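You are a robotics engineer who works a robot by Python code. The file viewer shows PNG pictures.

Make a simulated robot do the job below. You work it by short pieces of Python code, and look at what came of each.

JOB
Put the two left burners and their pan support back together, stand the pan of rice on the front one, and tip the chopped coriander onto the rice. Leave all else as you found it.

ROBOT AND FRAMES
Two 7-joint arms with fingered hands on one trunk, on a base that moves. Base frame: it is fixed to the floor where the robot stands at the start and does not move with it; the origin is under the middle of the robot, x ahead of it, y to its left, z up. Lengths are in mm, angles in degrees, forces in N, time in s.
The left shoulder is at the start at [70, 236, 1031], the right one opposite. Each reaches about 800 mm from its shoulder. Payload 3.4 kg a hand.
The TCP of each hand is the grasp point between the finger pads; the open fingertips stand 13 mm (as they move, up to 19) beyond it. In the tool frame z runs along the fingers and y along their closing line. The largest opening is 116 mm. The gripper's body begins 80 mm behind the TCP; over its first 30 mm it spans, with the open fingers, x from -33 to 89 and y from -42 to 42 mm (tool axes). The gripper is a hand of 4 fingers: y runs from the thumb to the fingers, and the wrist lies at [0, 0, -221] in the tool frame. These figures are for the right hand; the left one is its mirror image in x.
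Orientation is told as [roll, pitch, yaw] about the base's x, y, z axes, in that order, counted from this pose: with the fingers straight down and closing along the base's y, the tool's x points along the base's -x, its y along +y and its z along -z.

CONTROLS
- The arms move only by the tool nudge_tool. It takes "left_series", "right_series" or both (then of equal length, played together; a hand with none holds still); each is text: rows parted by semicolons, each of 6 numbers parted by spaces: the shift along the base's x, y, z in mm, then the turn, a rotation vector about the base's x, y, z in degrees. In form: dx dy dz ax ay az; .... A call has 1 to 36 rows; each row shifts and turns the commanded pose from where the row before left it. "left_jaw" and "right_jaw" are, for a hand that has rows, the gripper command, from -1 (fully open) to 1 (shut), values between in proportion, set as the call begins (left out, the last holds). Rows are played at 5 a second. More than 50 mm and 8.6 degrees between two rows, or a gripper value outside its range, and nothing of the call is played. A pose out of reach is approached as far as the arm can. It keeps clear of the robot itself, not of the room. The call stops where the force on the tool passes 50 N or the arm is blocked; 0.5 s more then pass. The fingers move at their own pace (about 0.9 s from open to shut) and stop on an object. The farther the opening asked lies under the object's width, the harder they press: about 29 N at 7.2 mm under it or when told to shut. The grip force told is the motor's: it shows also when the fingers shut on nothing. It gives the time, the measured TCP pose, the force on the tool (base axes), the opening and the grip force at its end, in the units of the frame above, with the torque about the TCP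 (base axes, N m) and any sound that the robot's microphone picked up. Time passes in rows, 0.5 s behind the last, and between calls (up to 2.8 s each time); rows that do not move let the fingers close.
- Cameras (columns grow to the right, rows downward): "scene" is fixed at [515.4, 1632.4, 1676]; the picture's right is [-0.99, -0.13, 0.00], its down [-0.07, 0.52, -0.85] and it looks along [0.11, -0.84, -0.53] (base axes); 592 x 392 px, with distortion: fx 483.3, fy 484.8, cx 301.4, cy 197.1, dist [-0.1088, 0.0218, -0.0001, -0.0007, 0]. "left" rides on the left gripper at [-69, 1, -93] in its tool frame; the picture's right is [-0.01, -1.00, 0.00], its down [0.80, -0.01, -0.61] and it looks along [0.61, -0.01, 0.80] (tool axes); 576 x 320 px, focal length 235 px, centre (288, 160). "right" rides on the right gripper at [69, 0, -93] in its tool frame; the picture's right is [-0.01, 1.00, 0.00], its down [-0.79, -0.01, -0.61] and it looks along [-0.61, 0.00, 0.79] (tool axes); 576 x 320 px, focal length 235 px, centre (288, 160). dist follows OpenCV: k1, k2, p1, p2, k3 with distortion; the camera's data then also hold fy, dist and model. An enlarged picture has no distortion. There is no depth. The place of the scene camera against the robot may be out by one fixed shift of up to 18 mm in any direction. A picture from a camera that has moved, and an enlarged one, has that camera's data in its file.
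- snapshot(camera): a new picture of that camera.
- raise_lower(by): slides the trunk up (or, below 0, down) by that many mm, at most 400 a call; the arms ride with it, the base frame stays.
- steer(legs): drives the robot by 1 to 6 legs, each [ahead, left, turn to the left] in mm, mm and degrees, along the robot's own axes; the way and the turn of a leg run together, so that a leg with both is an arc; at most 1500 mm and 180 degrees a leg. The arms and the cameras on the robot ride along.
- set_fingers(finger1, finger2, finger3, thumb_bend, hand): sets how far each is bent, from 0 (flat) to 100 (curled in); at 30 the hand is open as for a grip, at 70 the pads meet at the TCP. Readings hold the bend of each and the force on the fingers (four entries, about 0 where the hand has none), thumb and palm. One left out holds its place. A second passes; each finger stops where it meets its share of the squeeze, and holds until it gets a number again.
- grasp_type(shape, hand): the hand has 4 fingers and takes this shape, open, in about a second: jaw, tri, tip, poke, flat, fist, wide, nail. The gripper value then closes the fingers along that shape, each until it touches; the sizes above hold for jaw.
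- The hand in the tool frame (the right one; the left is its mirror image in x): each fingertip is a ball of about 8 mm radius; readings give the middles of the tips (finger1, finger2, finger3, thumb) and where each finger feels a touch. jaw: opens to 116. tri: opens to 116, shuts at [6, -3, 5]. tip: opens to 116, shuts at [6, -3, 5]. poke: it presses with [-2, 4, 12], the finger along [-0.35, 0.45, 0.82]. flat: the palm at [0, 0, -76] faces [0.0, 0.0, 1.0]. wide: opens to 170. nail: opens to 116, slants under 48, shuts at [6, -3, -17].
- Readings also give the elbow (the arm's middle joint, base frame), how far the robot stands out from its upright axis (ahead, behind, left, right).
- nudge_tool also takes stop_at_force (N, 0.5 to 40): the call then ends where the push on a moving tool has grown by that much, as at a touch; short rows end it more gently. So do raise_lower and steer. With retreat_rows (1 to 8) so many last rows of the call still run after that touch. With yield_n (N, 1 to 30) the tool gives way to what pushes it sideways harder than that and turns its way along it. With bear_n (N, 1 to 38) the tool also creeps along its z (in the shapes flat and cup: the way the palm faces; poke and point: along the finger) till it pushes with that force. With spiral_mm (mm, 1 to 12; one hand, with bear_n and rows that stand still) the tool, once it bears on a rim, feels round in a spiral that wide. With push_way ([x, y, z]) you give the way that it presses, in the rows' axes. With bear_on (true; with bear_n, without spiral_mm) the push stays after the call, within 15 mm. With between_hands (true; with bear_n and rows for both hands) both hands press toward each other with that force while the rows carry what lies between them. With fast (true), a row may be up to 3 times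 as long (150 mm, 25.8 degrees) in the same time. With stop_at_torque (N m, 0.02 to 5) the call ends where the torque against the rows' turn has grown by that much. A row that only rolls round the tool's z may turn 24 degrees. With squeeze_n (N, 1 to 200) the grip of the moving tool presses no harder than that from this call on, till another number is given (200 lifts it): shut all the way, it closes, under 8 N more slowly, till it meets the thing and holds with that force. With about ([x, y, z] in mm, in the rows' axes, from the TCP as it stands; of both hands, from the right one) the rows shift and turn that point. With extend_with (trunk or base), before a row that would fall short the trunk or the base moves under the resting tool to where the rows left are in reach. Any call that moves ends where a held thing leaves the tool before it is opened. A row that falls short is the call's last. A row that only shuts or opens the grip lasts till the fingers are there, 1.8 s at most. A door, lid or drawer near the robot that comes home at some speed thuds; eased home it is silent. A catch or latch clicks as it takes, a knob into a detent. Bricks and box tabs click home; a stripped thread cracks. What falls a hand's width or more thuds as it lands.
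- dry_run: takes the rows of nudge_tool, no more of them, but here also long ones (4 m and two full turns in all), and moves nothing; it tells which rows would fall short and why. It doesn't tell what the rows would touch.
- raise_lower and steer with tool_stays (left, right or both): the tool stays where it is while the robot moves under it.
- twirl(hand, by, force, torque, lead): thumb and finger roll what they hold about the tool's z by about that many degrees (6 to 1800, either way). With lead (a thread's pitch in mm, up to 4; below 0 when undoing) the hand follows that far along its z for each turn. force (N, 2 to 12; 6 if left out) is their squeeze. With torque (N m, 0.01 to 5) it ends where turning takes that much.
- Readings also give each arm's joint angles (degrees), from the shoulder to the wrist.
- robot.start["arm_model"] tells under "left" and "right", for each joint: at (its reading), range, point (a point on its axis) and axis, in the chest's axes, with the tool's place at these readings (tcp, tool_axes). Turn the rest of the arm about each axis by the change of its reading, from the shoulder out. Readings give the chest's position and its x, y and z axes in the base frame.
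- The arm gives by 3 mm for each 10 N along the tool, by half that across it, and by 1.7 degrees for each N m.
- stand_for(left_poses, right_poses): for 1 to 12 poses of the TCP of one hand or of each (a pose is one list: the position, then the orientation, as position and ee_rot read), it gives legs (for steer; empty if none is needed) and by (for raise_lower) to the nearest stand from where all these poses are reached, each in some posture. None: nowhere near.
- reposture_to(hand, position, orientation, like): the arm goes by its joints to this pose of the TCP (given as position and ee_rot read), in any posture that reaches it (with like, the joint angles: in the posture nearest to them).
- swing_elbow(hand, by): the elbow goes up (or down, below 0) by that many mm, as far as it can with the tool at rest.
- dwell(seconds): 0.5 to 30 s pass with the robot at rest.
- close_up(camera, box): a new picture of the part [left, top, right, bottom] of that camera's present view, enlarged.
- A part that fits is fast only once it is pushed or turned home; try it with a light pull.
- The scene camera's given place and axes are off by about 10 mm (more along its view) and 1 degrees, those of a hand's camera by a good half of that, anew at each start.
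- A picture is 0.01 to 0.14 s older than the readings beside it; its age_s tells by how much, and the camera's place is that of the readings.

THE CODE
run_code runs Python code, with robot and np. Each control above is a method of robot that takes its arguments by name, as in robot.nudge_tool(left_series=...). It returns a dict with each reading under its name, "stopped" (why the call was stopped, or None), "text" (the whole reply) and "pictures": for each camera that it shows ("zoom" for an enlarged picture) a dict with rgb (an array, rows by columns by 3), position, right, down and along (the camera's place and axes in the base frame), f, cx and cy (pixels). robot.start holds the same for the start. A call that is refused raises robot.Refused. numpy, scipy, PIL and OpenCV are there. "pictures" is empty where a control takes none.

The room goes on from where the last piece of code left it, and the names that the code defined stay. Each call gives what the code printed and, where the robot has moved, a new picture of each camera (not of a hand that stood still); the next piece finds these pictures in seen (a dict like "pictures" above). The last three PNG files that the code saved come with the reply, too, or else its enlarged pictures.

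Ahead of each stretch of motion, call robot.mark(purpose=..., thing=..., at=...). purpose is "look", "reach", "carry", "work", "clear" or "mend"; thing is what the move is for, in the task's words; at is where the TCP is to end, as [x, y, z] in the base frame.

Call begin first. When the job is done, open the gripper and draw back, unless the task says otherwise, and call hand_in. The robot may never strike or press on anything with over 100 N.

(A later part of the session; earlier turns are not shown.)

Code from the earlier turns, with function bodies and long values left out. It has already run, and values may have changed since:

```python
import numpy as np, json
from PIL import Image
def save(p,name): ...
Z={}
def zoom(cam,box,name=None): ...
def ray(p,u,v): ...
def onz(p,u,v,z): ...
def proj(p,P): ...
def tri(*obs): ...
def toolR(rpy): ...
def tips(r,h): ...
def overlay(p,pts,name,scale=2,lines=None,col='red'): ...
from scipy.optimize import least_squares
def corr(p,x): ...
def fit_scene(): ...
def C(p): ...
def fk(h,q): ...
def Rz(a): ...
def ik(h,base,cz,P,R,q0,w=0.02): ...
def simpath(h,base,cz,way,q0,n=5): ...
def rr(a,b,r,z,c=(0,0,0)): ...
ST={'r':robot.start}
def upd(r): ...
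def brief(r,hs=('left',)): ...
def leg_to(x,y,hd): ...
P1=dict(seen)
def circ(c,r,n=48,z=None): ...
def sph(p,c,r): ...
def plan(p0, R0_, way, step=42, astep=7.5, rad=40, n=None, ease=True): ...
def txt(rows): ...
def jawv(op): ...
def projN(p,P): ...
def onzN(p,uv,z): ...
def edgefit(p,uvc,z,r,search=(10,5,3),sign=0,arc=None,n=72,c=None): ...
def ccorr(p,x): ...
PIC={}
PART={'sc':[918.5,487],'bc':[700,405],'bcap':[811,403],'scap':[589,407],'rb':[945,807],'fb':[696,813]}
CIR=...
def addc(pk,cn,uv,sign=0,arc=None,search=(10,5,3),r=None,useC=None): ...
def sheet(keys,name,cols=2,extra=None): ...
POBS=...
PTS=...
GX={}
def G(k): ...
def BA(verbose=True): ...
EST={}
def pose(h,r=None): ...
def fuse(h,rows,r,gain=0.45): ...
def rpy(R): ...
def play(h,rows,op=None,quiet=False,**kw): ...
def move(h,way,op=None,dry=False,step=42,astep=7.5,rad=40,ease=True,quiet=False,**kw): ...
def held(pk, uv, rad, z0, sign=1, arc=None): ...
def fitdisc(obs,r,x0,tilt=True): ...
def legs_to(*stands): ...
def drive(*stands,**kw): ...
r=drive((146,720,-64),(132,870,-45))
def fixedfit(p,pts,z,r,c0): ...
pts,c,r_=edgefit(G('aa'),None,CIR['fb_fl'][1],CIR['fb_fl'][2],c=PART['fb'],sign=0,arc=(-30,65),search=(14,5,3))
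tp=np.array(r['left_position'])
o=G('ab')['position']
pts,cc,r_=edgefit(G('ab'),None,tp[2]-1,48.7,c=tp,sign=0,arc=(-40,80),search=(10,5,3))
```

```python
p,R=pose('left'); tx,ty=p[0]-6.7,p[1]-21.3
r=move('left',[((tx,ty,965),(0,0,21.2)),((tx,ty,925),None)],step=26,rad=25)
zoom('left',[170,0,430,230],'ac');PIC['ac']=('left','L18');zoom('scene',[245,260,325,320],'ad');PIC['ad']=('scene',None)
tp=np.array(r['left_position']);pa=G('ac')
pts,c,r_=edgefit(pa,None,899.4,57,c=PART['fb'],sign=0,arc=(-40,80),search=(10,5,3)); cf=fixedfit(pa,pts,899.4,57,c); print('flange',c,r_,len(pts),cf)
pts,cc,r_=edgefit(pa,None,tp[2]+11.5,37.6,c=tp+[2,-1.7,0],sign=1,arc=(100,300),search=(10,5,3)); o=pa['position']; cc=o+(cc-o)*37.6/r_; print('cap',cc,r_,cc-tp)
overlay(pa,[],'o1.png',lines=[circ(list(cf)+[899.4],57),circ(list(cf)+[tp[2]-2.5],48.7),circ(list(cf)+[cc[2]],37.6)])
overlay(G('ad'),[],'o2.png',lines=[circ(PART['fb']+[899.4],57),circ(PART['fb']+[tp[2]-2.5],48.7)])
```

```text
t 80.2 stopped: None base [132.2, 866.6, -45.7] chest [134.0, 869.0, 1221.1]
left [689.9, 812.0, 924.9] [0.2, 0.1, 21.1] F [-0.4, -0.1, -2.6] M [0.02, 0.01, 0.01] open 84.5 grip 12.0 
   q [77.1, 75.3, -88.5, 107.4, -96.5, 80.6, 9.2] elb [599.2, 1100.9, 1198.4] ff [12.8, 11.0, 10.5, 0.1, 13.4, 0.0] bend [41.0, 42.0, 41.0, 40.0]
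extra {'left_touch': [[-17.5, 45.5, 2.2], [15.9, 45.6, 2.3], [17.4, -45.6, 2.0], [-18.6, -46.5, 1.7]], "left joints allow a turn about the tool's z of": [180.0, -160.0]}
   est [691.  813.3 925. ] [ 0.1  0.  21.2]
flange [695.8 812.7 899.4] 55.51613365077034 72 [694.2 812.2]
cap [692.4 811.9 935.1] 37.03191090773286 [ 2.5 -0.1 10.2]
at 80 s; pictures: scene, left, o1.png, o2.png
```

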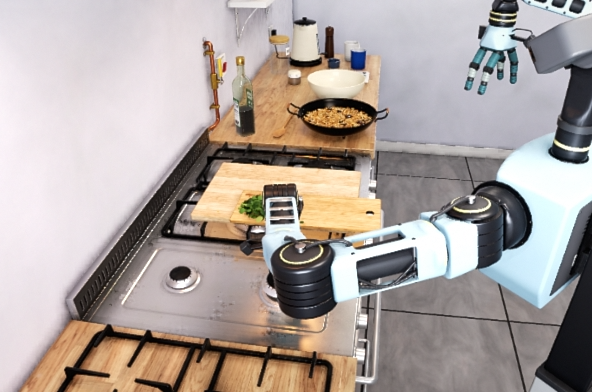

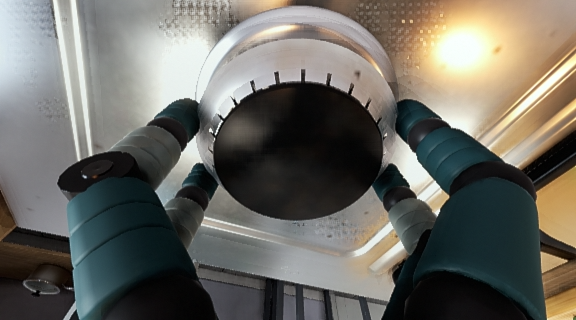

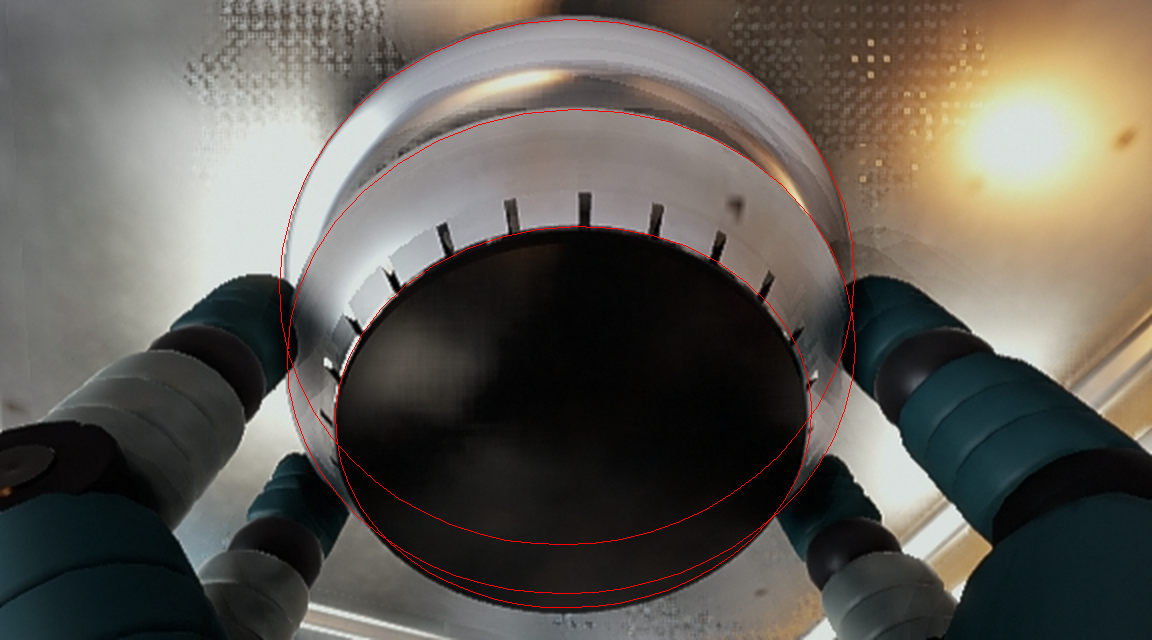

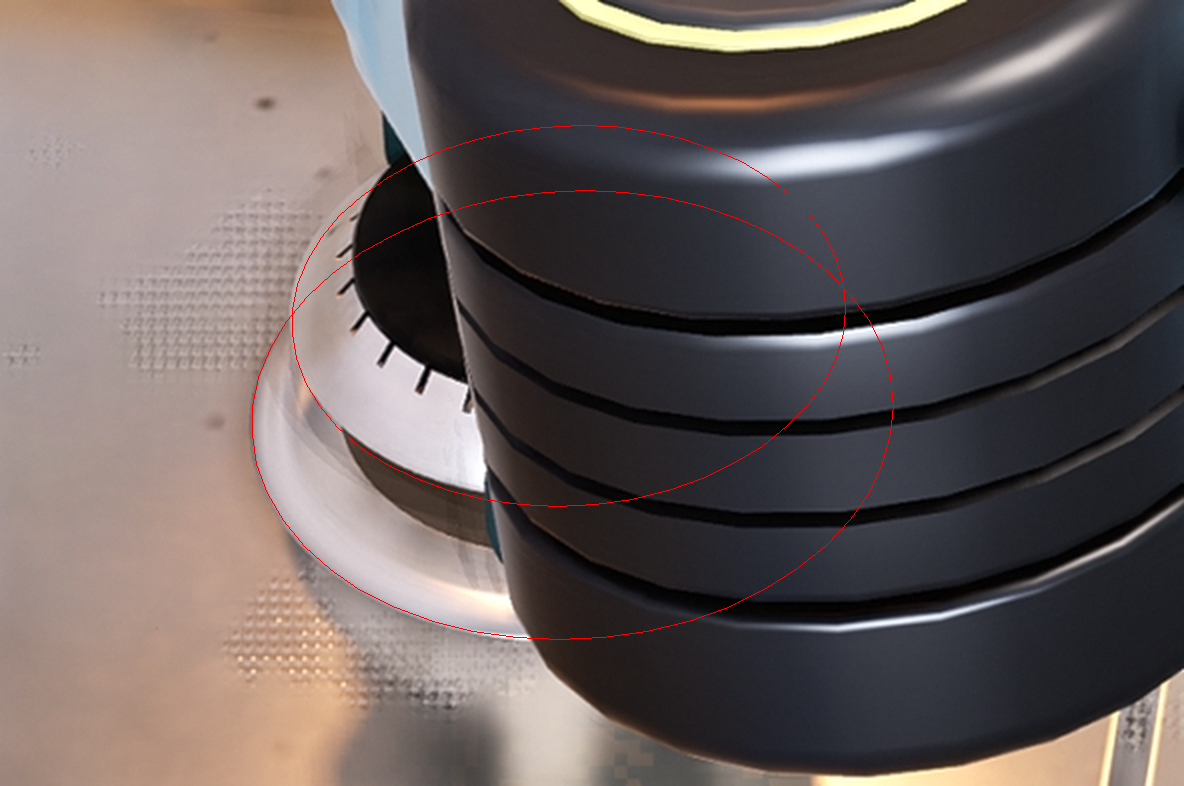

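```python
r=play('left',[[0.1,0.1,-4,0,0,0]]*5,stop_at_force=4); print(r['left_fingertips'])
zoom('left',[170,0,430,230],'ac');zoom('scene',[245,260,325,320],'ad')
```

```text
t 81.8 stopped: stopped in row 5 (left hand): the force on the tool changed by as much as was asked; the commanded pose now lies on the row's line, as far along as the tool got base [132.2, 866.6, -45.7] chest [133.7, 869.2, 1221.1]
left [691.1, 811.8, 912.2] [0.1, 0.1, 21.1] F [0.4, -0.3, 0.4] M [-0.01, 0.04, 0.01] open 84.5 grip 12.1 
   q [75.7, 74.9, -88.9, 106.5, -97.3, 78.8, 8.9] elb [595.9, 1097.8, 1197.5] ff [12.9, 11.3, 11.2, 0.0, 13.4, 0.0] bend [41.0, 42.0, 41.0, 40.0]
extra {'left_touch': [[-17.3, 46.0, 2.8], [15.9, 45.2, 2.9], [16.7, -44.8, 3.1], [-17.4, -46.0, 1.5]], "left joints allow a turn about the tool's z of": [180.0, -160.0], 'stopped in row 5 (left hand)': "the force on the tool changed by as much as was asked; the commanded pose now lies on the row's line, as far along as the tool got"}
   est [691.1 811.8 912.2] [ 0.1  0.1 21.1]
[[-19.2, 49.8, 4.5], [19.5, 48.6, 4.3], [18.4, -49.7, 5.4], [-18.5, -50.5, 4.6]]
at 82 s; pictures: scene, left, 176_zoom.png, 177_zoom.png
```

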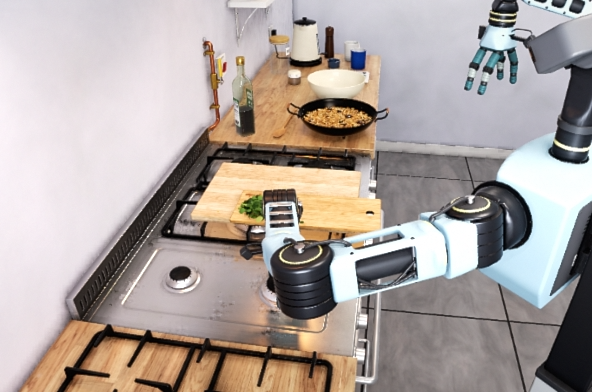

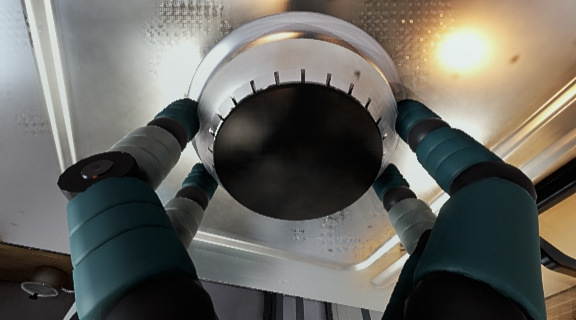

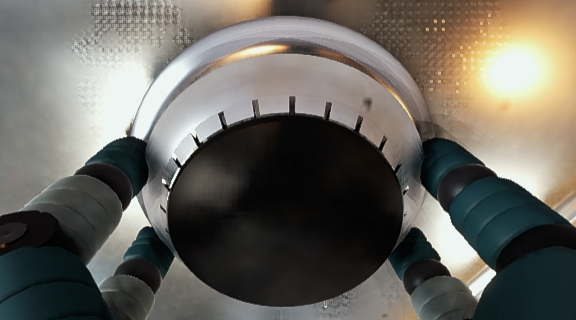

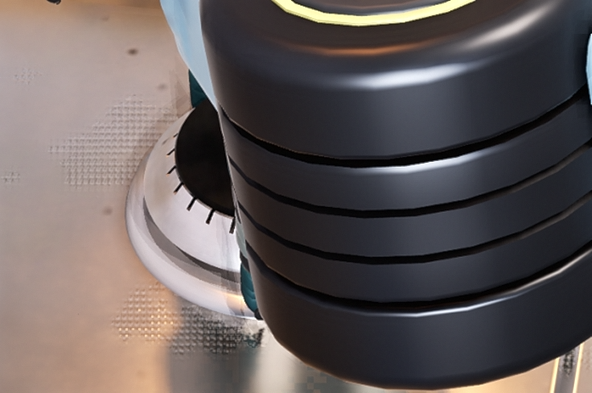

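```python
robot.mark(purpose='clear',thing='big burner crown with its cap',at=[693,812,960])
r=play('left',[[0,0,0.3,0,0,0],[0]*6,[0,0,1.5,0,0,0]],op=104,quiet=True)
zoom('left',[170,0,430,230],'ac')
w=[((697,820,1010),(0,0,25)),((770,1040,1100),(0,0,65)),((810,1140,1100),(0,0,89))]
d=move('left',w,dry=True)
robot.mark(purpose='reach',thing='pan support',at=[810,1140,925])
if 'every row' in d['text']: r=move('left',w,rad=50)
P3=dict(seen)
zoom('scene',[245,260,325,320],'ad');zoom('left',[150,0,430,160],'ba')
```

```text
13 every row is in reach
left fingertips at the last pose, as now bent (base frame): [[752.0, 1161.0, 1096.0], [751.0, 1123.0, 1095.0], [871.0, 1121.0, 1095.0], [872.0, 1159.0, 1095.0]]
t 86.8 stopped: None base [132.2, 866.6, -45.7] chest [134.5, 870.0, 1216.2]
left [812.2, 1141.3, 1098.8] [0.1, 0.1, 88.9] F [0.2, 0.0, -0.6] M [-0.01, -0.02, 0.01] open 103.8 grip 0.1 
   q [83.8, 101.6, -65.9, 73.5, -94.0, 107.6, 15.7] elb [523.7, 1199.1, 1232.0] ff [0.0, 0.1, 0.1, 0.1, 0.0, 0.0] bend [34.0, 34.0, 34.0, 34.0]
extra {"left joints allow a turn about the tool's z of": [180.0, -150.0]}
   est [ 811.  1140.6 1099.5] [ 0.   0.  88.9]
at 87 s; pictures: scene, left, 180_zoom.png, 183_zoom.png, 184_zoom.png
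```

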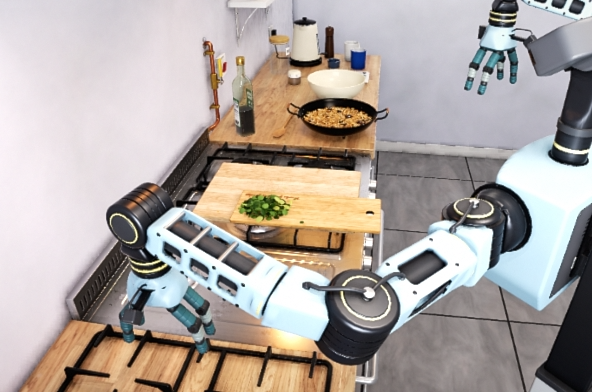

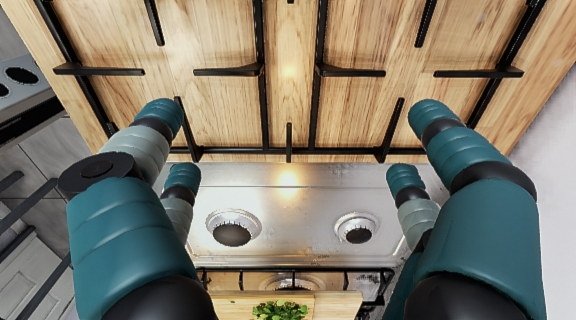

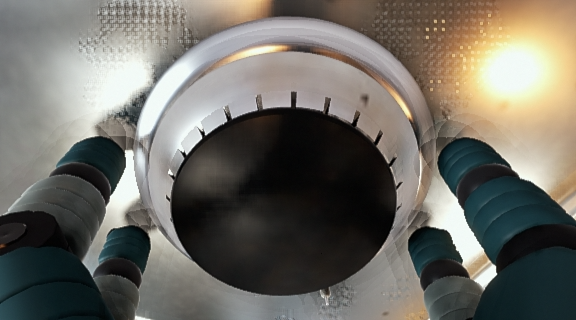

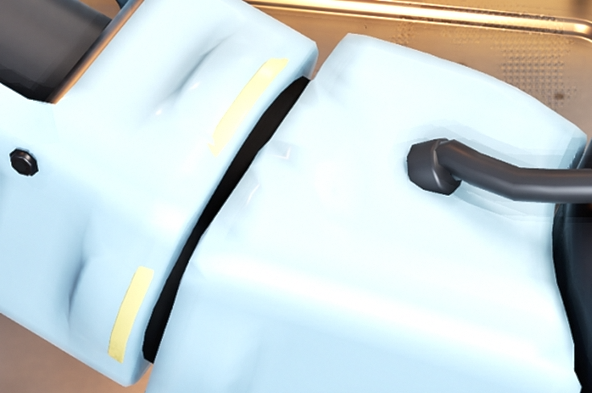

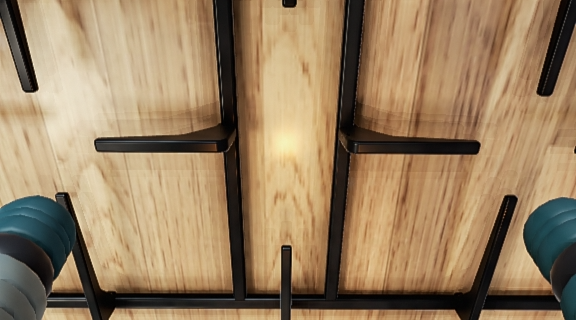

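```python
zoom('left',[190,195,390,260],'bb');zoom('left',[20,0,240,170],'bc');zoom('left',[340,0,560,170],'bd');zoom('left',[180,250,410,320],'be');zoom('left',[195,198,275,255],'bf');zoom('left',[320,200,400,255],'bg')
for k in 'ba bb bc bd be bf bg'.split(): PIC[k]=('left','L19')
def stack(keys,name,cols=2):
    S=Image.new('RGB',(592*cols,330*((len(keys)+cols-1)//cols)))
    for i,k in enumerate(keys): S.paste(Image.fromarray(Z[k]['rgb']),(592*(i%cols),330*(i//cols)))
    S.save(name)
stack(['bf','bg'],'o1.png');stack(['bc','bd'],'o2.png');save(Z['be'],'o3.png')
```

```text
at 87 s; pictures: o1.png, o2.png, o3.png
```

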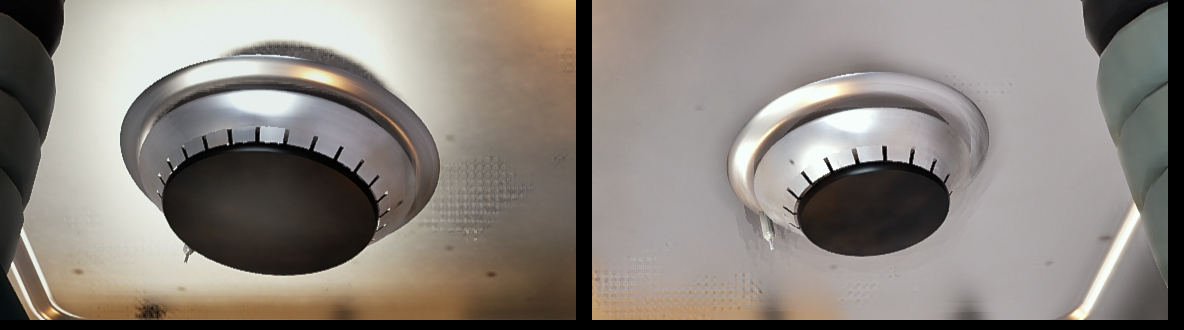

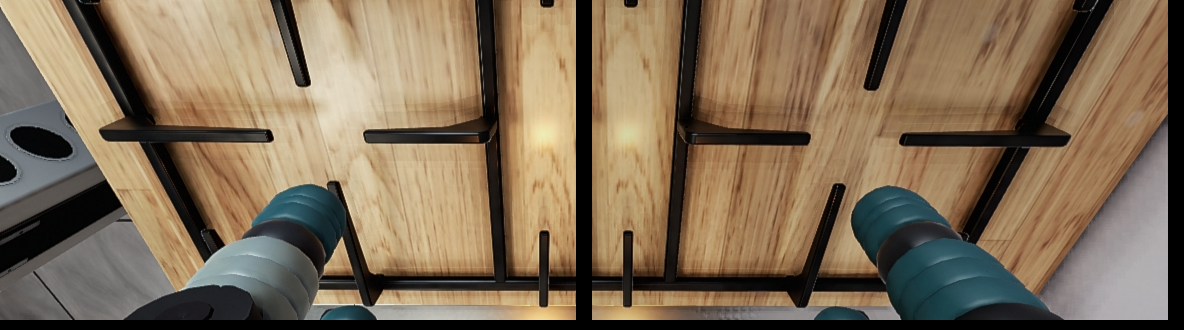

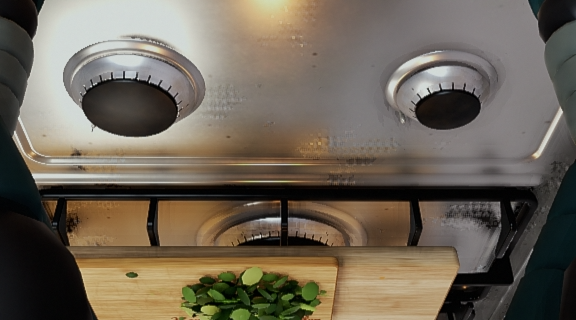

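```python
addc('bf','fb_fl',None,0,useC=G('bf'),arc=(0,170),search=(14,5,3)); addc('bg','rb_fl',None,0,useC=G('bg'),arc=(20,200),search=(14,5,3))
SP={'ff':[('bc',272,135),('g2',316,372)],'fr':[('bc',365,136),('g2',212,356)],'fR':[('bc',334,182),('g2',275,319)],'rf':[('bd',217,138),('g1',358,304)],'rr':[('bd',309,139),('g1',262,290)],'rR':[('bd',247,185),('g1',335,257)],'rL':[('bd',280,89),('g1',285,343)],'mid':[('ba',286,246),('g2',64,237)],
 'rroot':[('bd',476,141),('g1',100,270)],'Rroot':[('bd',211,305),('g1',410,125)],'Froot':[('bc',369,304),('g2',313,180)],'xb1':[('ba',240,297),('g2',157,196)],'xb2':[('ba',331,297),('g1',567,180)]}
for n,ob in SP.items():
    X,e=tri(*[(G(k),u,v) for k,u,v in ob]); PTS['s_'+n]=list(X)
    for k,u,v in ob: POBS.append((k,'s_'+n,(u,v),2))
BA(False); print(GX['L19'])
for n in SP: print(n,np.array(PTS['s_'+n]))
print('fL',onz(G('bc'),304,85,PTS['s_fR'][2]),'front root',onz(G('bc'),102,134,PTS['s_fR'][2]))
for nm,k,uv,rad in [('big cap','bf',(270,208),37.6),('small cap','bg',(281,210),25.6)]:
    pts,c,r_=edgefit(G(k),uv,921.5,rad,sign=1); print(nm,c,r_)
print(PART['fb'],PART['rb'])
zf=PTS['s_xb1'][2]
print('bars',[onz(G('ba'),u,v,zf) for u,v in [(213,0),(234,0),(345,0),(365,0),(226,200),(241,200),(332,200),(348,200)]])
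print('mid grate frame',[onz(G('be'),u,v,912) for u,v in [(60,190),(285,189),(520,191),(536,205)]],[onz(G('i'),u,v,912) for u,v in [(100,243),(425,270),(441,250)]])
print('mid stub',tri((G('be'),284,198),(G('i'),186,212)),onz(G('be'),284,201,940))
print('groove',[onz(G('e'),u,v,899) for u,v in [(228,108),(163,210),(540,133),(528,255)]])
```

```text
bf fb_fl 63 [696.5 817.1 899.4] 56.5
bg rb_fl 59 [942.9 811.8 898.8] 44.4
[-0.2  2.6 -0.1 -0.  -0.2  0. ]
ff [ 659.1 1133.3  948. ]
fr [ 711.3 1133.4  951.4]
fR [ 685.4 1106.6  948.6]
rf [ 905.9 1130.   952.2]
rr [ 958.2 1127.9  950.5]
rR [ 932.9 1100.7  946.7]
rL [ 934.9 1152.8  946.9]
mid [ 807.3 1074.3  951.7]
rroot [1051.7 1124.8  947.1]
Rroot [ 924.4 1020.8  959.8]
Froot [ 683.4 1017.1  948.9]
xb1 [ 774.5 1019.1  923.8]
xb2 [ 838.3 1017.9  923.9]
fL [ 685.6 1158.4  948.6] front root [ 567.4 1135.5  948.6]
big cap [694.1 813.1 921.5] 38.30805619631872
small cap [939.9 808.4 921.5] 26.52554721399243
[np.float64(693.0821520398702), np.float64(811.8976696917998)] [np.float64(941.0919649709948), np.float64(807.0531077606718)]
bars [array([ 773.8, 1191.8,  923.8]), array([ 783.8, 1191.7,  923.8]), array([ 836.9, 1191. ,  923.8]), array([ 846.4, 1190.9,  923.8]), array([ 771.1, 1091.1,  923.8]), array([ 780.2, 1091. ,  923.8]), array([ 835.6, 1090.3,  923.8]), array([ 845.3, 1090.2,  923.8])]
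mid grate frame [array([604.2, 674. , 912. ]), array([814.5, 672.7, 912. ]), array([1034.9,  665.9,  912. ]), array([1056.8,  639.3,  912. ])] [array([893.8, 664.2, 912. ]), array([578.2, 666.3, 912. ]), array([565.3, 633.9, 912. ])]
mid stub (array([821.6, 586.4, 886.9]), [12.1, 12.1]) [813.  705.4 940. ]
groove [array([1046.5,  700.8,  899. ]), array([1047.4,  907.5,  899. ]), array([590.8, 699.3, 899. ]), array([585.9, 921.3, 899. ])]
at 87 s; pictures: none, as the robot has not moved
```

```python
r=move('left',[((809.5,1131.5,972),(0,0,88.8))],op=100,step=34)
zoom('left',[120,40,460,240],'ca');PIC['ca']=('left','L20')
S=lambda n:np.array(PTS['s_'+n])
overlay(G('ca'),[S('fr'),S('rf'),S('mid')],'o1.png',lines=[[S('fr'),S('rf')]]+[sph(G('ca'),t,8) for t in tips(r,'left')])
```

```text
t 88.3 stopped: None base [132.2, 866.6, -45.7] chest [134.5, 870.0, 1216.2]
left [809.2, 1132.5, 970.7] [0.2, -0.1, 89.3] F [0.4, -0.5, 0.6] M [0.03, 0.0, 0.02] open 99.3 grip 0.0 
   q [75.5, 104.8, -84.0, 79.1, -84.9, 82.9, 18.9] elb [516.1, 1204.7, 1228.5] ff [0.1, 0.0, 0.1, 0.0, 0.0, 0.0] bend [36.0, 36.0, 36.0, 36.0]
extra {"left joints allow a turn about the tool's z of": [190.0, -150.0]}
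   est [ 809.4 1132.   971.4] [ 0.1 -0.  89. ]
at 88 s; pictures: scene, left, o1.png
```

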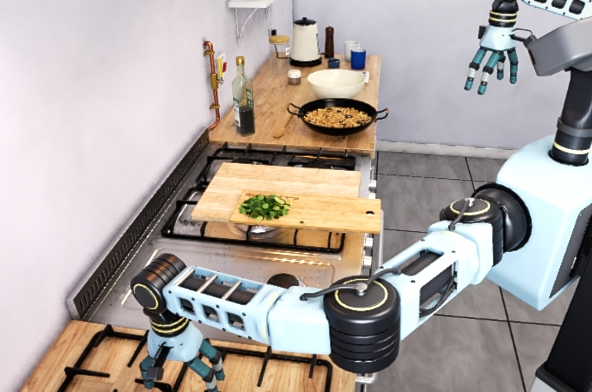

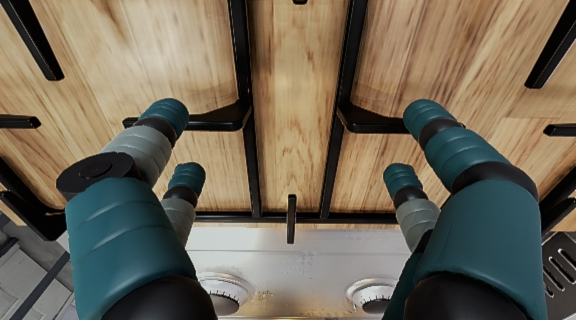

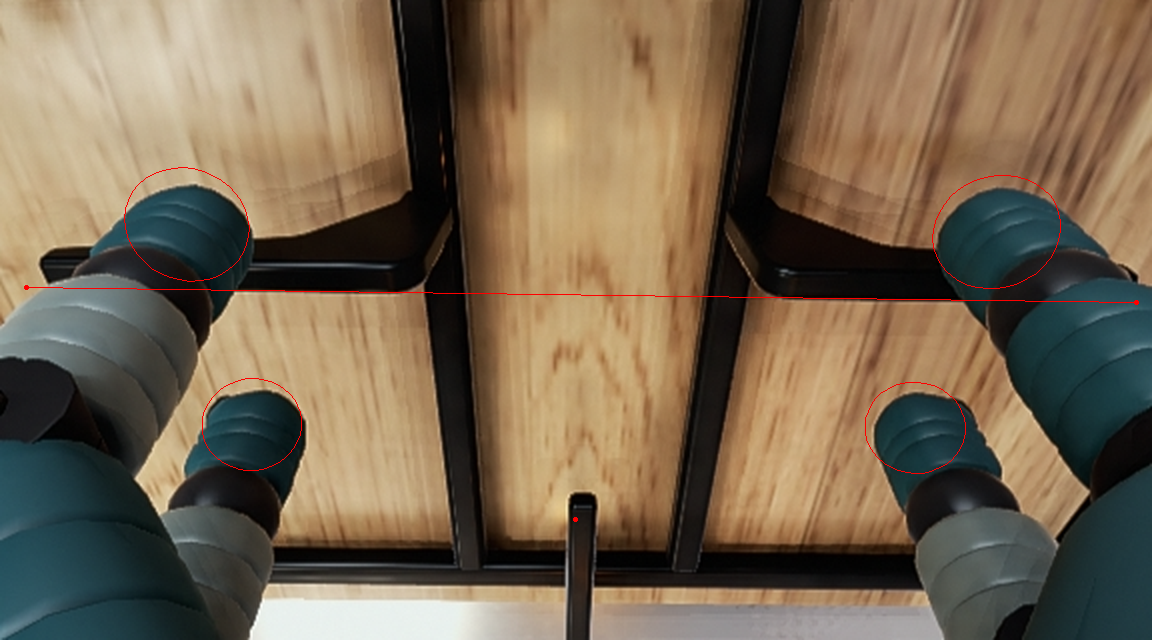

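```python
POBS+=[('ca','s_mid',(291,249.5),1.5),('ca','s_fr',(22,133),1.5),('ca','s_xb1',(235,283),1.5),('ca','s_xb2',(343,284),1.5)]
zoom('left',[0,30,130,150],'cb');zoom('left',[446,30,576,150],'cc');PIC['cb']=PIC['cc']=('left','L20')
def f2z(k,u,v,full): # full-picture pixel to zoom pixel
    return (Z[k]['cx']+(u-288)*Z[k]['f']/full['f'],Z[k]['cy']+(v-160)*Z[k]['f']/full['f'])
Z['L20']=seen['left'];PIC['L20']=('left','L20')
POBS+=[('L20','s_ff',(38.5,122),1),('L20','s_rr',(545,131),1),('L20','s_rL',(533,87),1)]
BA(False); print(GX['L19'],GX['L20'])
for n in SP: print(n,np.array(PTS['s_'+n]))
pa=G('ca'); zt=np.mean([PTS['s_'+n][2] for n in ('ff','fr','rr','mid')]); zb=PTS['s_xb1'][2]
A=onzN(pa,np.array([(170,138),(420,142.5)],float),zt); print('prong line',A)
B=onzN(pa,np.array([(203,50),(222,50),(371,50),(390,50)],float),zb); print('bars',B)
tz=r['left_position'][2]-4.7
F=onzN(pa,np.array([(94,120),(129,218),(500,122),(461,219)],float),tz); print('tips',F,F.mean(0))
```

```text
[ 0.2  1.8  0.1 -0.  -0.2  0. ] [-0.8  2.  -1.  -0.  -0.1 -0. ]
ff [ 659.1 1132.9  945.7]
fr [ 711.4 1133.6  949.3]
fR [ 685.4 1106.9  947.8]
rf [ 906.3 1130.1  951.2]
rr [ 962.1 1124.6  943.5]
rR [ 933.4 1100.6  945.5]
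rL [ 935.6 1152.6  945.2]
mid [ 807.8 1073.2  948.4]
rroot [1052.1 1125.   946.4]
Rroot [ 928.6 1014.8  951.6]
Froot [ 683.5 1017.4  948.3]
xb1 [ 774.8 1019.1  923. ]
xb2 [ 839.1 1017.6  922.8]
prong line [[ 763.  1130.4  946.7]
 [ 855.1 1128.1  946.7]]
bars [[ 774.3 1154.7  923. ]
 [ 781.5 1154.7  923. ]
 [ 837.7 1154.5  923. ]
 [ 844.9 1154.5  923. ]]
tips [[ 748.2 1147.3  966. ]
 [ 748.7 1108.4  966. ]
 [ 869.6 1146.2  966. ]
 [ 868.8 1107.5  966. ]] [ 808.8 1127.3  966. ]
at 88 s; pictures: 195_zoom.png, 196_zoom.png
```

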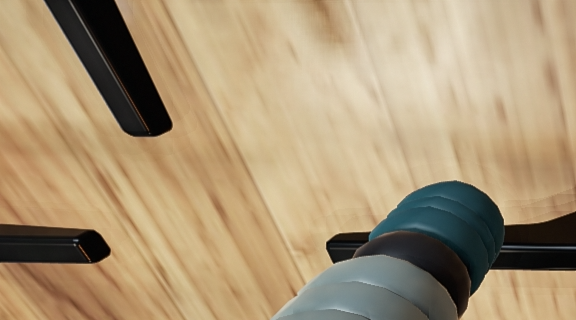

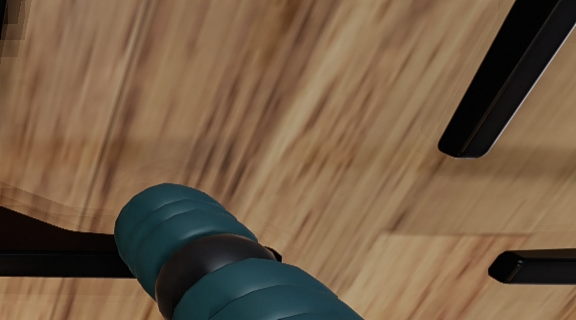

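```python
p,R=pose('left')
r=move('left',[((p[0]+0.6,p[1]+1.3,950),(0,0,88.8)),((p[0]+0.6,p[1]+1.3,926),None)],step=16,quiet=True)
r=play('left',[[0,0,-4,0,0,0]]*4,stop_at_force=3)
zoom('left',[120,40,460,240],'cd')
```

```text
t 91.0 stopped: stopped in row 4 (left hand): the force on the tool changed by as much as was asked; the commanded pose now lies on the row's line, as far along as the tool got base [132.2, 866.6, -45.7] chest [134.2, 869.9, 1216.2]
left [810.9, 1133.1, 922.5] [0.1, -0.1, 88.8] F [-0.6, 0.0, 1.3] M [0.02, 0.03, 0.02] open 99.2 grip 0.0 
   q [71.8, 102.7, -90.0, 77.2, -82.1, 73.4, 17.6] elb [524.5, 1199.5, 1225.6] ff [0.2, 0.6, 0.5, 0.0, 0.2, 0.1] bend [35.0, 35.0, 35.0, 36.0]
extra {'left_touch': [None, [19.5, 57.5, 11.6], [19.5, -58.3, 11.7], None], "left joints allow a turn about the tool's z of": [190.0, -150.0], 'stopped in row 4 (left hand)': "the force on the tool changed by as much as was asked; the commanded pose now lies on the row's line, as far along as the tool got"}
   est [ 810.9 1133.1  922.5] [ 0.1 -0.1 88.8]
at 91 s; pictures: scene, left, 199_zoom.png
```

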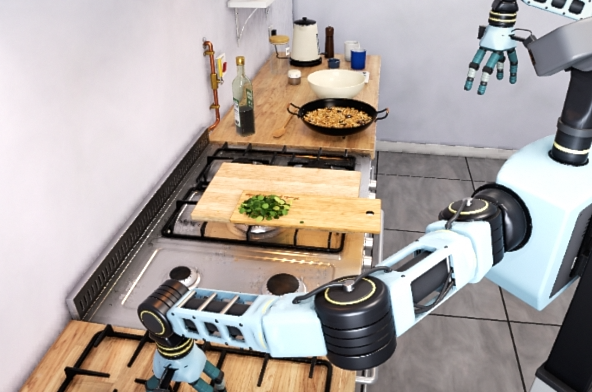

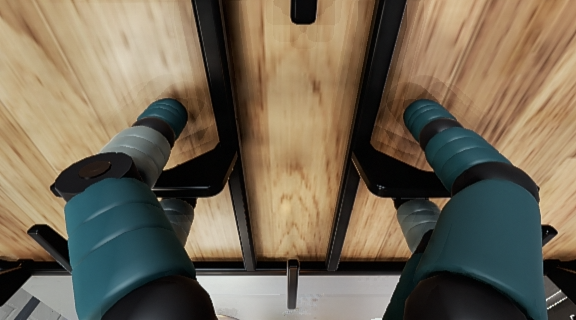

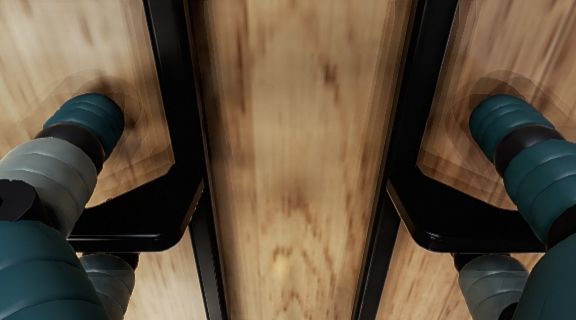

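```python
r=play('left',[[0,0,0.8,0,0,0]]+[[0]*6]*3,op=0,squeeze_n=200); print(r['left_fingertips'])
zoom('left',[200,60,400,220],'ce');PIC['ce']=('left','L21')
robot.mark(purpose='carry',thing='pan support',at=[818,812,912])
r=play('left',[[0,0,4,0,0,0],[0,0,6,0,0,0],[0,0,7,0,0,0],[0,0,5,0,0,0]]); print(r['left_fingertips'])
zoom('left',[200,60,400,220],'cf');PIC['cf']=('left','L22')
```

```text
t 92.5 stopped: None base [132.2, 866.6, -45.7] chest [134.4, 870.0, 1216.2]
left [809.4, 1132.7, 922.7] [0.0, -0.1, 88.8] F [0.3, 0.2, 0.3] M [-0.01, 0.03, 0.01] open 70.6 grip 15.1 
   q [71.8, 102.8, -89.9, 77.4, -82.2, 73.5, 17.7] elb [524.5, 1199.5, 1225.6] ff [0.9, 0.9, 1.2, 0.1, 0.8, 0.0] bend [45.0, 45.0, 46.0, 46.0]
extra {'left_mean force': [0.1, -0.17, -0.24], 'left_touch': [[-19.5, 38.1, 3.5], [19.2, 39.0, 5.0], [18.6, -35.3, 4.4], [-19.0, -36.2, 3.6]], 'right_mean force': [0.03, 0.39, 0.18], "left joints allow a turn about the tool's z of": [190.0, -150.0]}
   est [ 810.2 1132.9  923. ] [ 0.1 -0.1 88.8]
[[-19.3, 44.5, 4.6], [18.4, 44.9, 3.9], [19.0, -43.6, 4.4], [-19.7, -43.3, 3.6]]
t 93.8 stopped: None base [132.2, 866.6, -45.7] chest [139.5, 871.1, 1216.3]
left [811.5, 1132.9, 943.8] [0.0, -0.1, 88.8] F [0.0, 0.2, -23.8] M [-0.01, -0.07, 0.02] open 65.6 grip 28.8 
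   q [72.2, 104.7, -86.1, 79.7, -83.4, 77.4, 18.7] elb [514.5, 1202.7, 1229.9] ff [27.5, 27.1, 26.0, 0.0, 28.3, 0.0] bend [46.0, 46.0, 47.0, 48.0]
extra {'left_touch': [[-18.8, 38.7, 4.0], [19.1, 38.0, 5.9], [18.8, -36.0, 5.4], [-19.8, -35.9, 3.7]], "left joints allow a turn about the tool's z of": [190.0, -150.0]}
   est [ 810.8 1132.9  944.5] [ 0.  -0.1 88.8]
[[-18.4, 42.3, 3.5], [18.9, 42.0, 4.7], [19.4, -41.0, 4.9], [-19.0, -41.6, 4.3]]
at 94 s; pictures: scene, left, 202_zoom.png, 204_zoom.png
```

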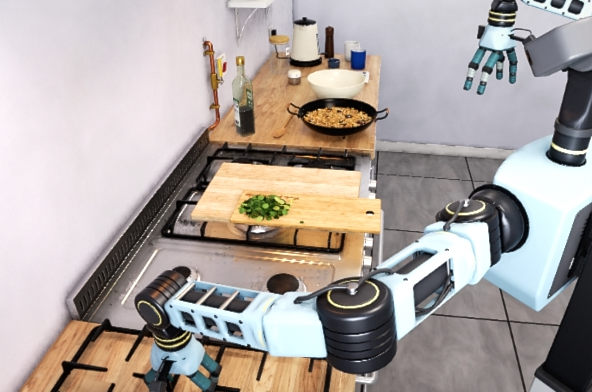

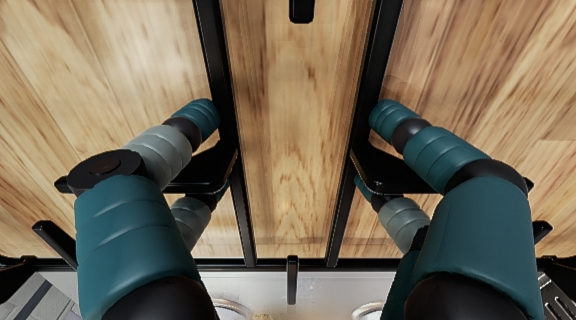

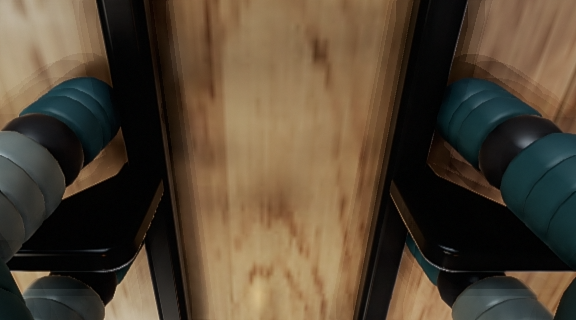

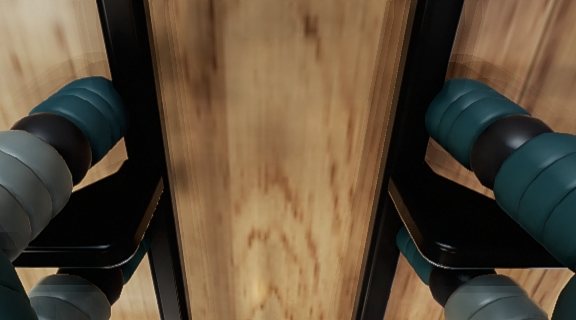

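```python
p,R=pose('left'); tx,ty=809.9+7.5,1132.9-319.9
r=move('left',[((p[0]+1,p[1]-25,958),None),((tx,ty+8,958),(0,0,89)),((tx,ty,930),None)],step=40,rad=18); print(r['left_fingertips'])
zoom('left',[200,60,400,220],'cg');PIC['cg']=('left','L23');Z['L23']=seen['left'];PIC['L23']=('left','L23')
zoom('scene',[100,225,360,360],'ch');PIC['ch']=('scene',None)
```

```text
t 96.6 stopped: None base [132.2, 866.6, -45.7] chest [139.8, 868.3, 1217.1]
left [819.1, 811.0, 928.7] [0.1, -0.2, 88.8] F [0.0, 0.3, -26.0] M [-0.05, 0.0, 0.02] open 65.6 grip 28.8 
   q [74.8, 62.7, -79.5, 72.8, -96.0, 85.0, 53.9] elb [617.4, 1043.0, 1180.4] ff [27.4, 27.1, 26.1, 0.0, 28.4, 0.0] bend [46.0, 46.0, 47.0, 48.0]
extra {'left_touch': [[-18.7, 38.7, 4.2], [19.5, 37.7, 5.5], [18.3, -36.7, 5.0], [-19.1, -35.6, 4.1]], "left joints allow a turn about the tool's z of": [220.0, -120.0]}
   est [818.2 812.1 929.4] [ 0.1 -0.1 88.9]
[[-18.4, 42.3, 3.5], [18.9, 42.0, 4.7], [19.4, -41.0, 4.9], [-19.0, -41.6, 4.3]]
at 97 s; pictures: scene, left, 207_zoom.png, 208_zoom.png
```

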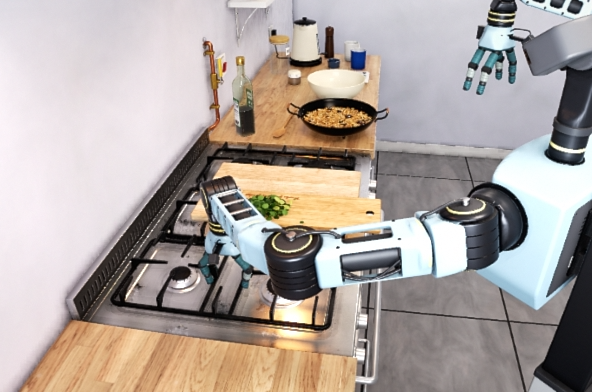

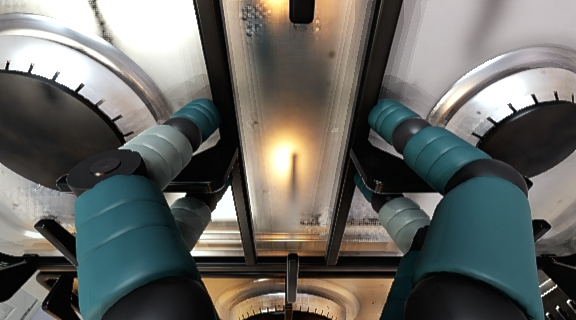

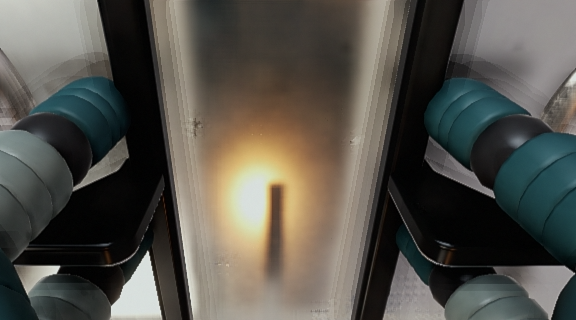

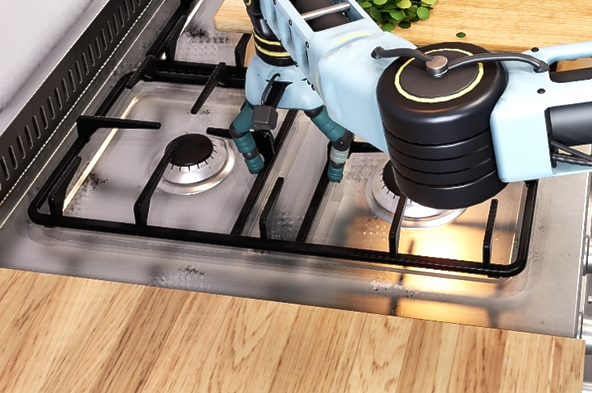

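```python
zoom('scene',[135,245,230,308],'ci');PIC['ci']=('scene',None);zoom('scene',[250,280,345,343],'cj');PIC['cj']=('scene',None)
zt=951.5; u=np.array(PART['rb'])-PART['fb']; u/=np.linalg.norm(u); v=np.array([-u[1],u[0]]); cen=(np.array(PART['rb'])+PART['fb'])/2
def L(a,b,z): return list(cen+a*u+b*v)+[z]
lines=[[L(-243,0,zt),L(-150,0,zt)],[L(-98,0,zt),L(-32,0,zt)],[L(32,0,zt),L(98,0,zt)],[L(150,0,zt),L(243,0,zt)]]+[[L(a,26*s,zt),L(a,116*s,zt)] for a in(-124,124) for s in(1,-1)]+[[L(0,57,zt),L(0,116,zt)],[L(0,-57,zt),L(0,-116,zt)]]
overlay(G('ci'),[],'o1.png',lines=lines);overlay(G('cj'),[],'o2.png',lines=lines);overlay(G('L23'),[],'o3.png',lines=lines+[circ(PART['fb']+[899.4],57),circ(PART['rb']+[899],44.8)])
```

```text
at 97 s; pictures: o1.png, o2.png, o3.png
```

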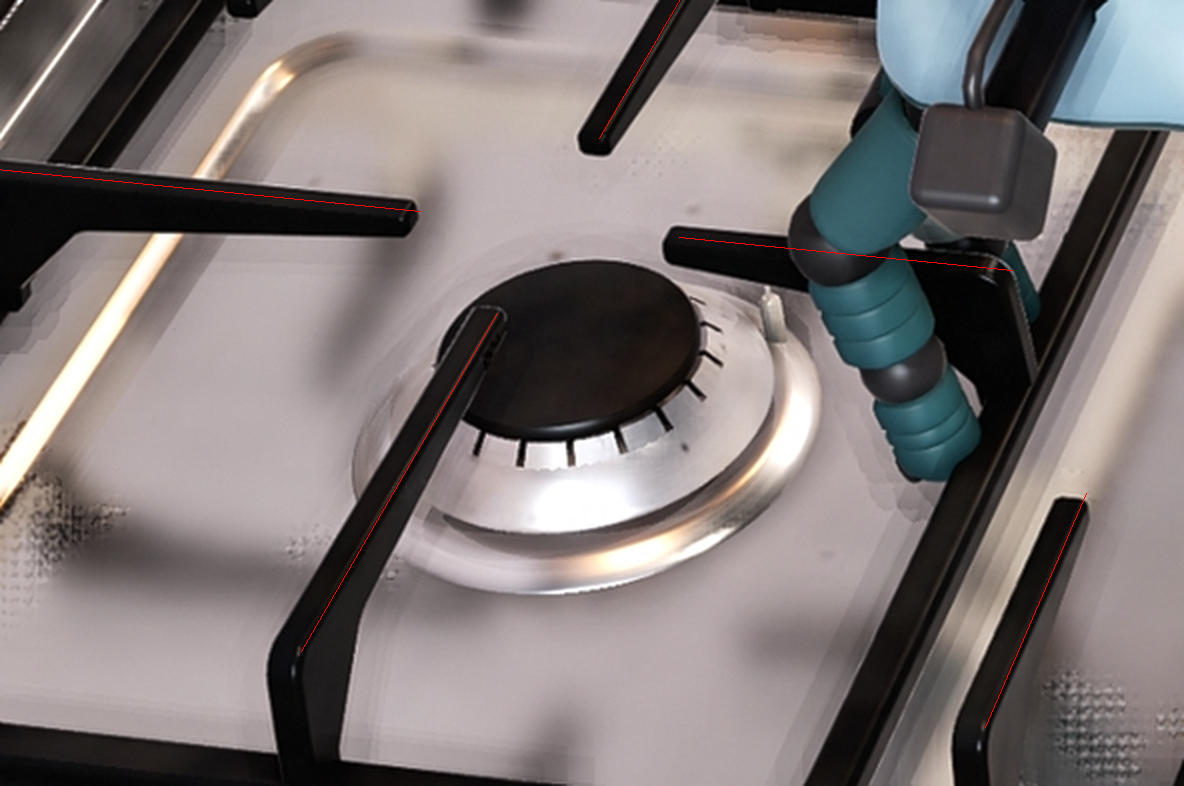

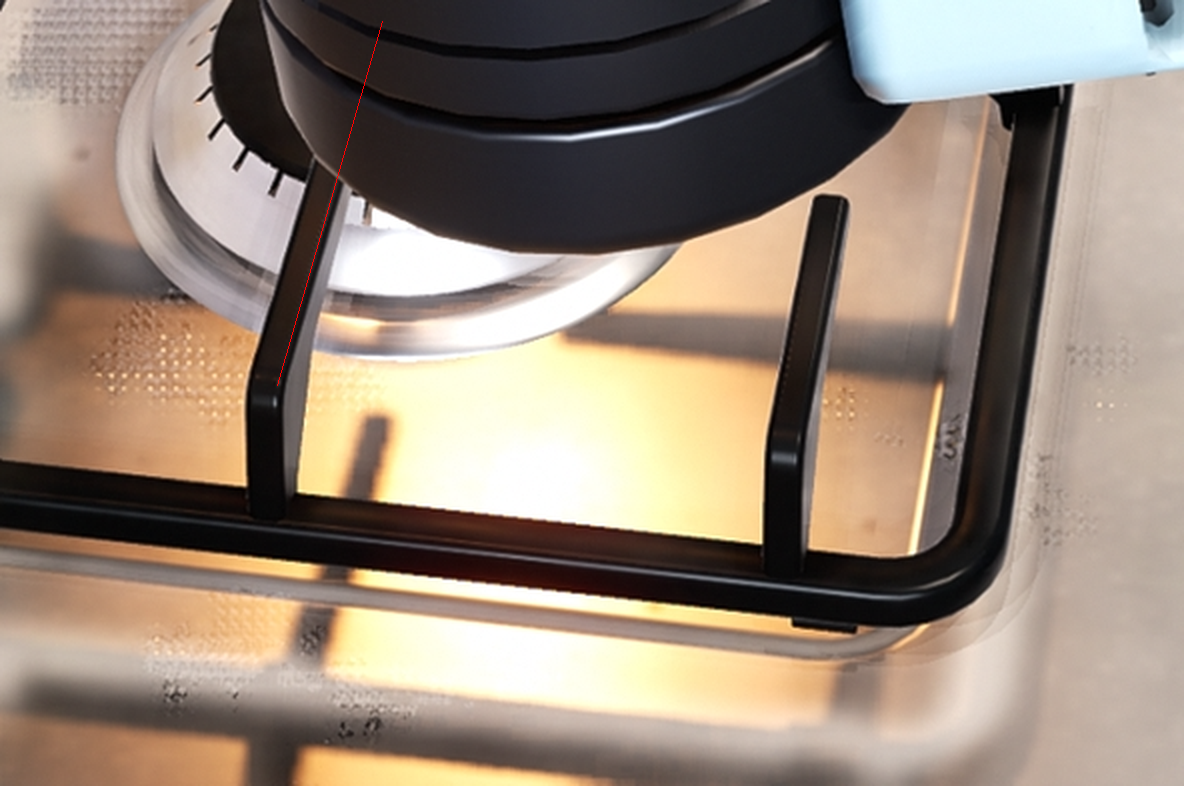

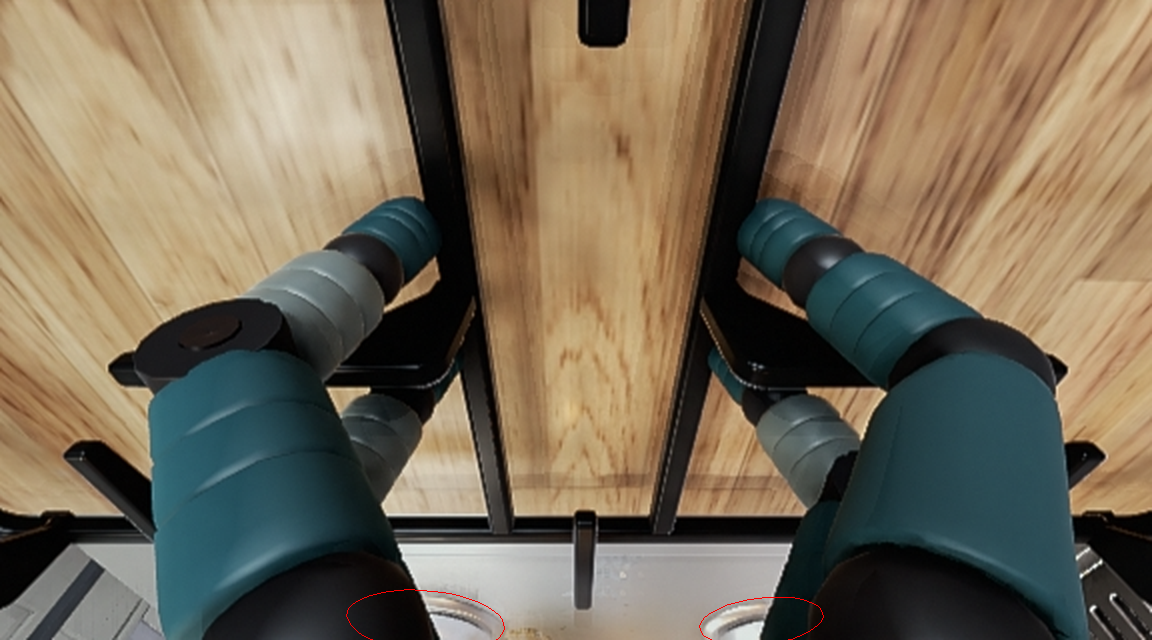

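```python
r=play('left',[[-1.5,0,-4,0,0,0]]+[[0,0,-4,0,0,0]]*7,stop_at_force=16); print(r['left_fingertips'])
zoom('scene',[100,225,360,360],'ch');zoom('scene',[135,245,230,308],'ci');zoom('scene',[250,280,345,343],'cj')
```

```text
t 98.5 stopped: stopped in row 7 (left hand): the force on the tool changed by as much as was asked; the commanded pose now lies on the row's line, as far along as the tool got base [132.2, 866.6, -45.7] chest [139.3, 868.2, 1217.1]
left [816.8, 813.4, 913.9] [0.1, 0.0, 88.8] F [0.2, 0.9, -19.7] M [-0.09, 0.0, 0.02] open 65.6 grip 28.4 
   q [73.1, 62.8, -79.5, 72.7, -96.2, 83.1, 53.8] elb [615.1, 1043.2, 1178.0] ff [27.6, 27.3, 26.4, 0.0, 28.7, 0.1] bend [46.0, 47.0, 47.0, 48.0]
extra {'left_touch': [[-18.9, 38.7, 3.8], [19.1, 38.3, 4.7], [19.2, -35.7, 5.0], [-18.4, -37.0, 4.4]], "left joints allow a turn about the tool's z of": [220.0, -120.0], 'stopped in row 7 (left hand)': "the force on the tool changed by as much as was asked; the commanded pose now lies on the row's line, as far along as the tool got"}
   est [816.8 813.4 913.9] [ 0.1  0.  88.8]
[[-18.4, 42.3, 3.5], [18.9, 42.0, 4.7], [19.4, -41.0, 4.9], [-19.0, -41.6, 4.3]]
at 99 s; pictures: scene, left, 213_zoom.png, 214_zoom.png, 215_zoom.png
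```

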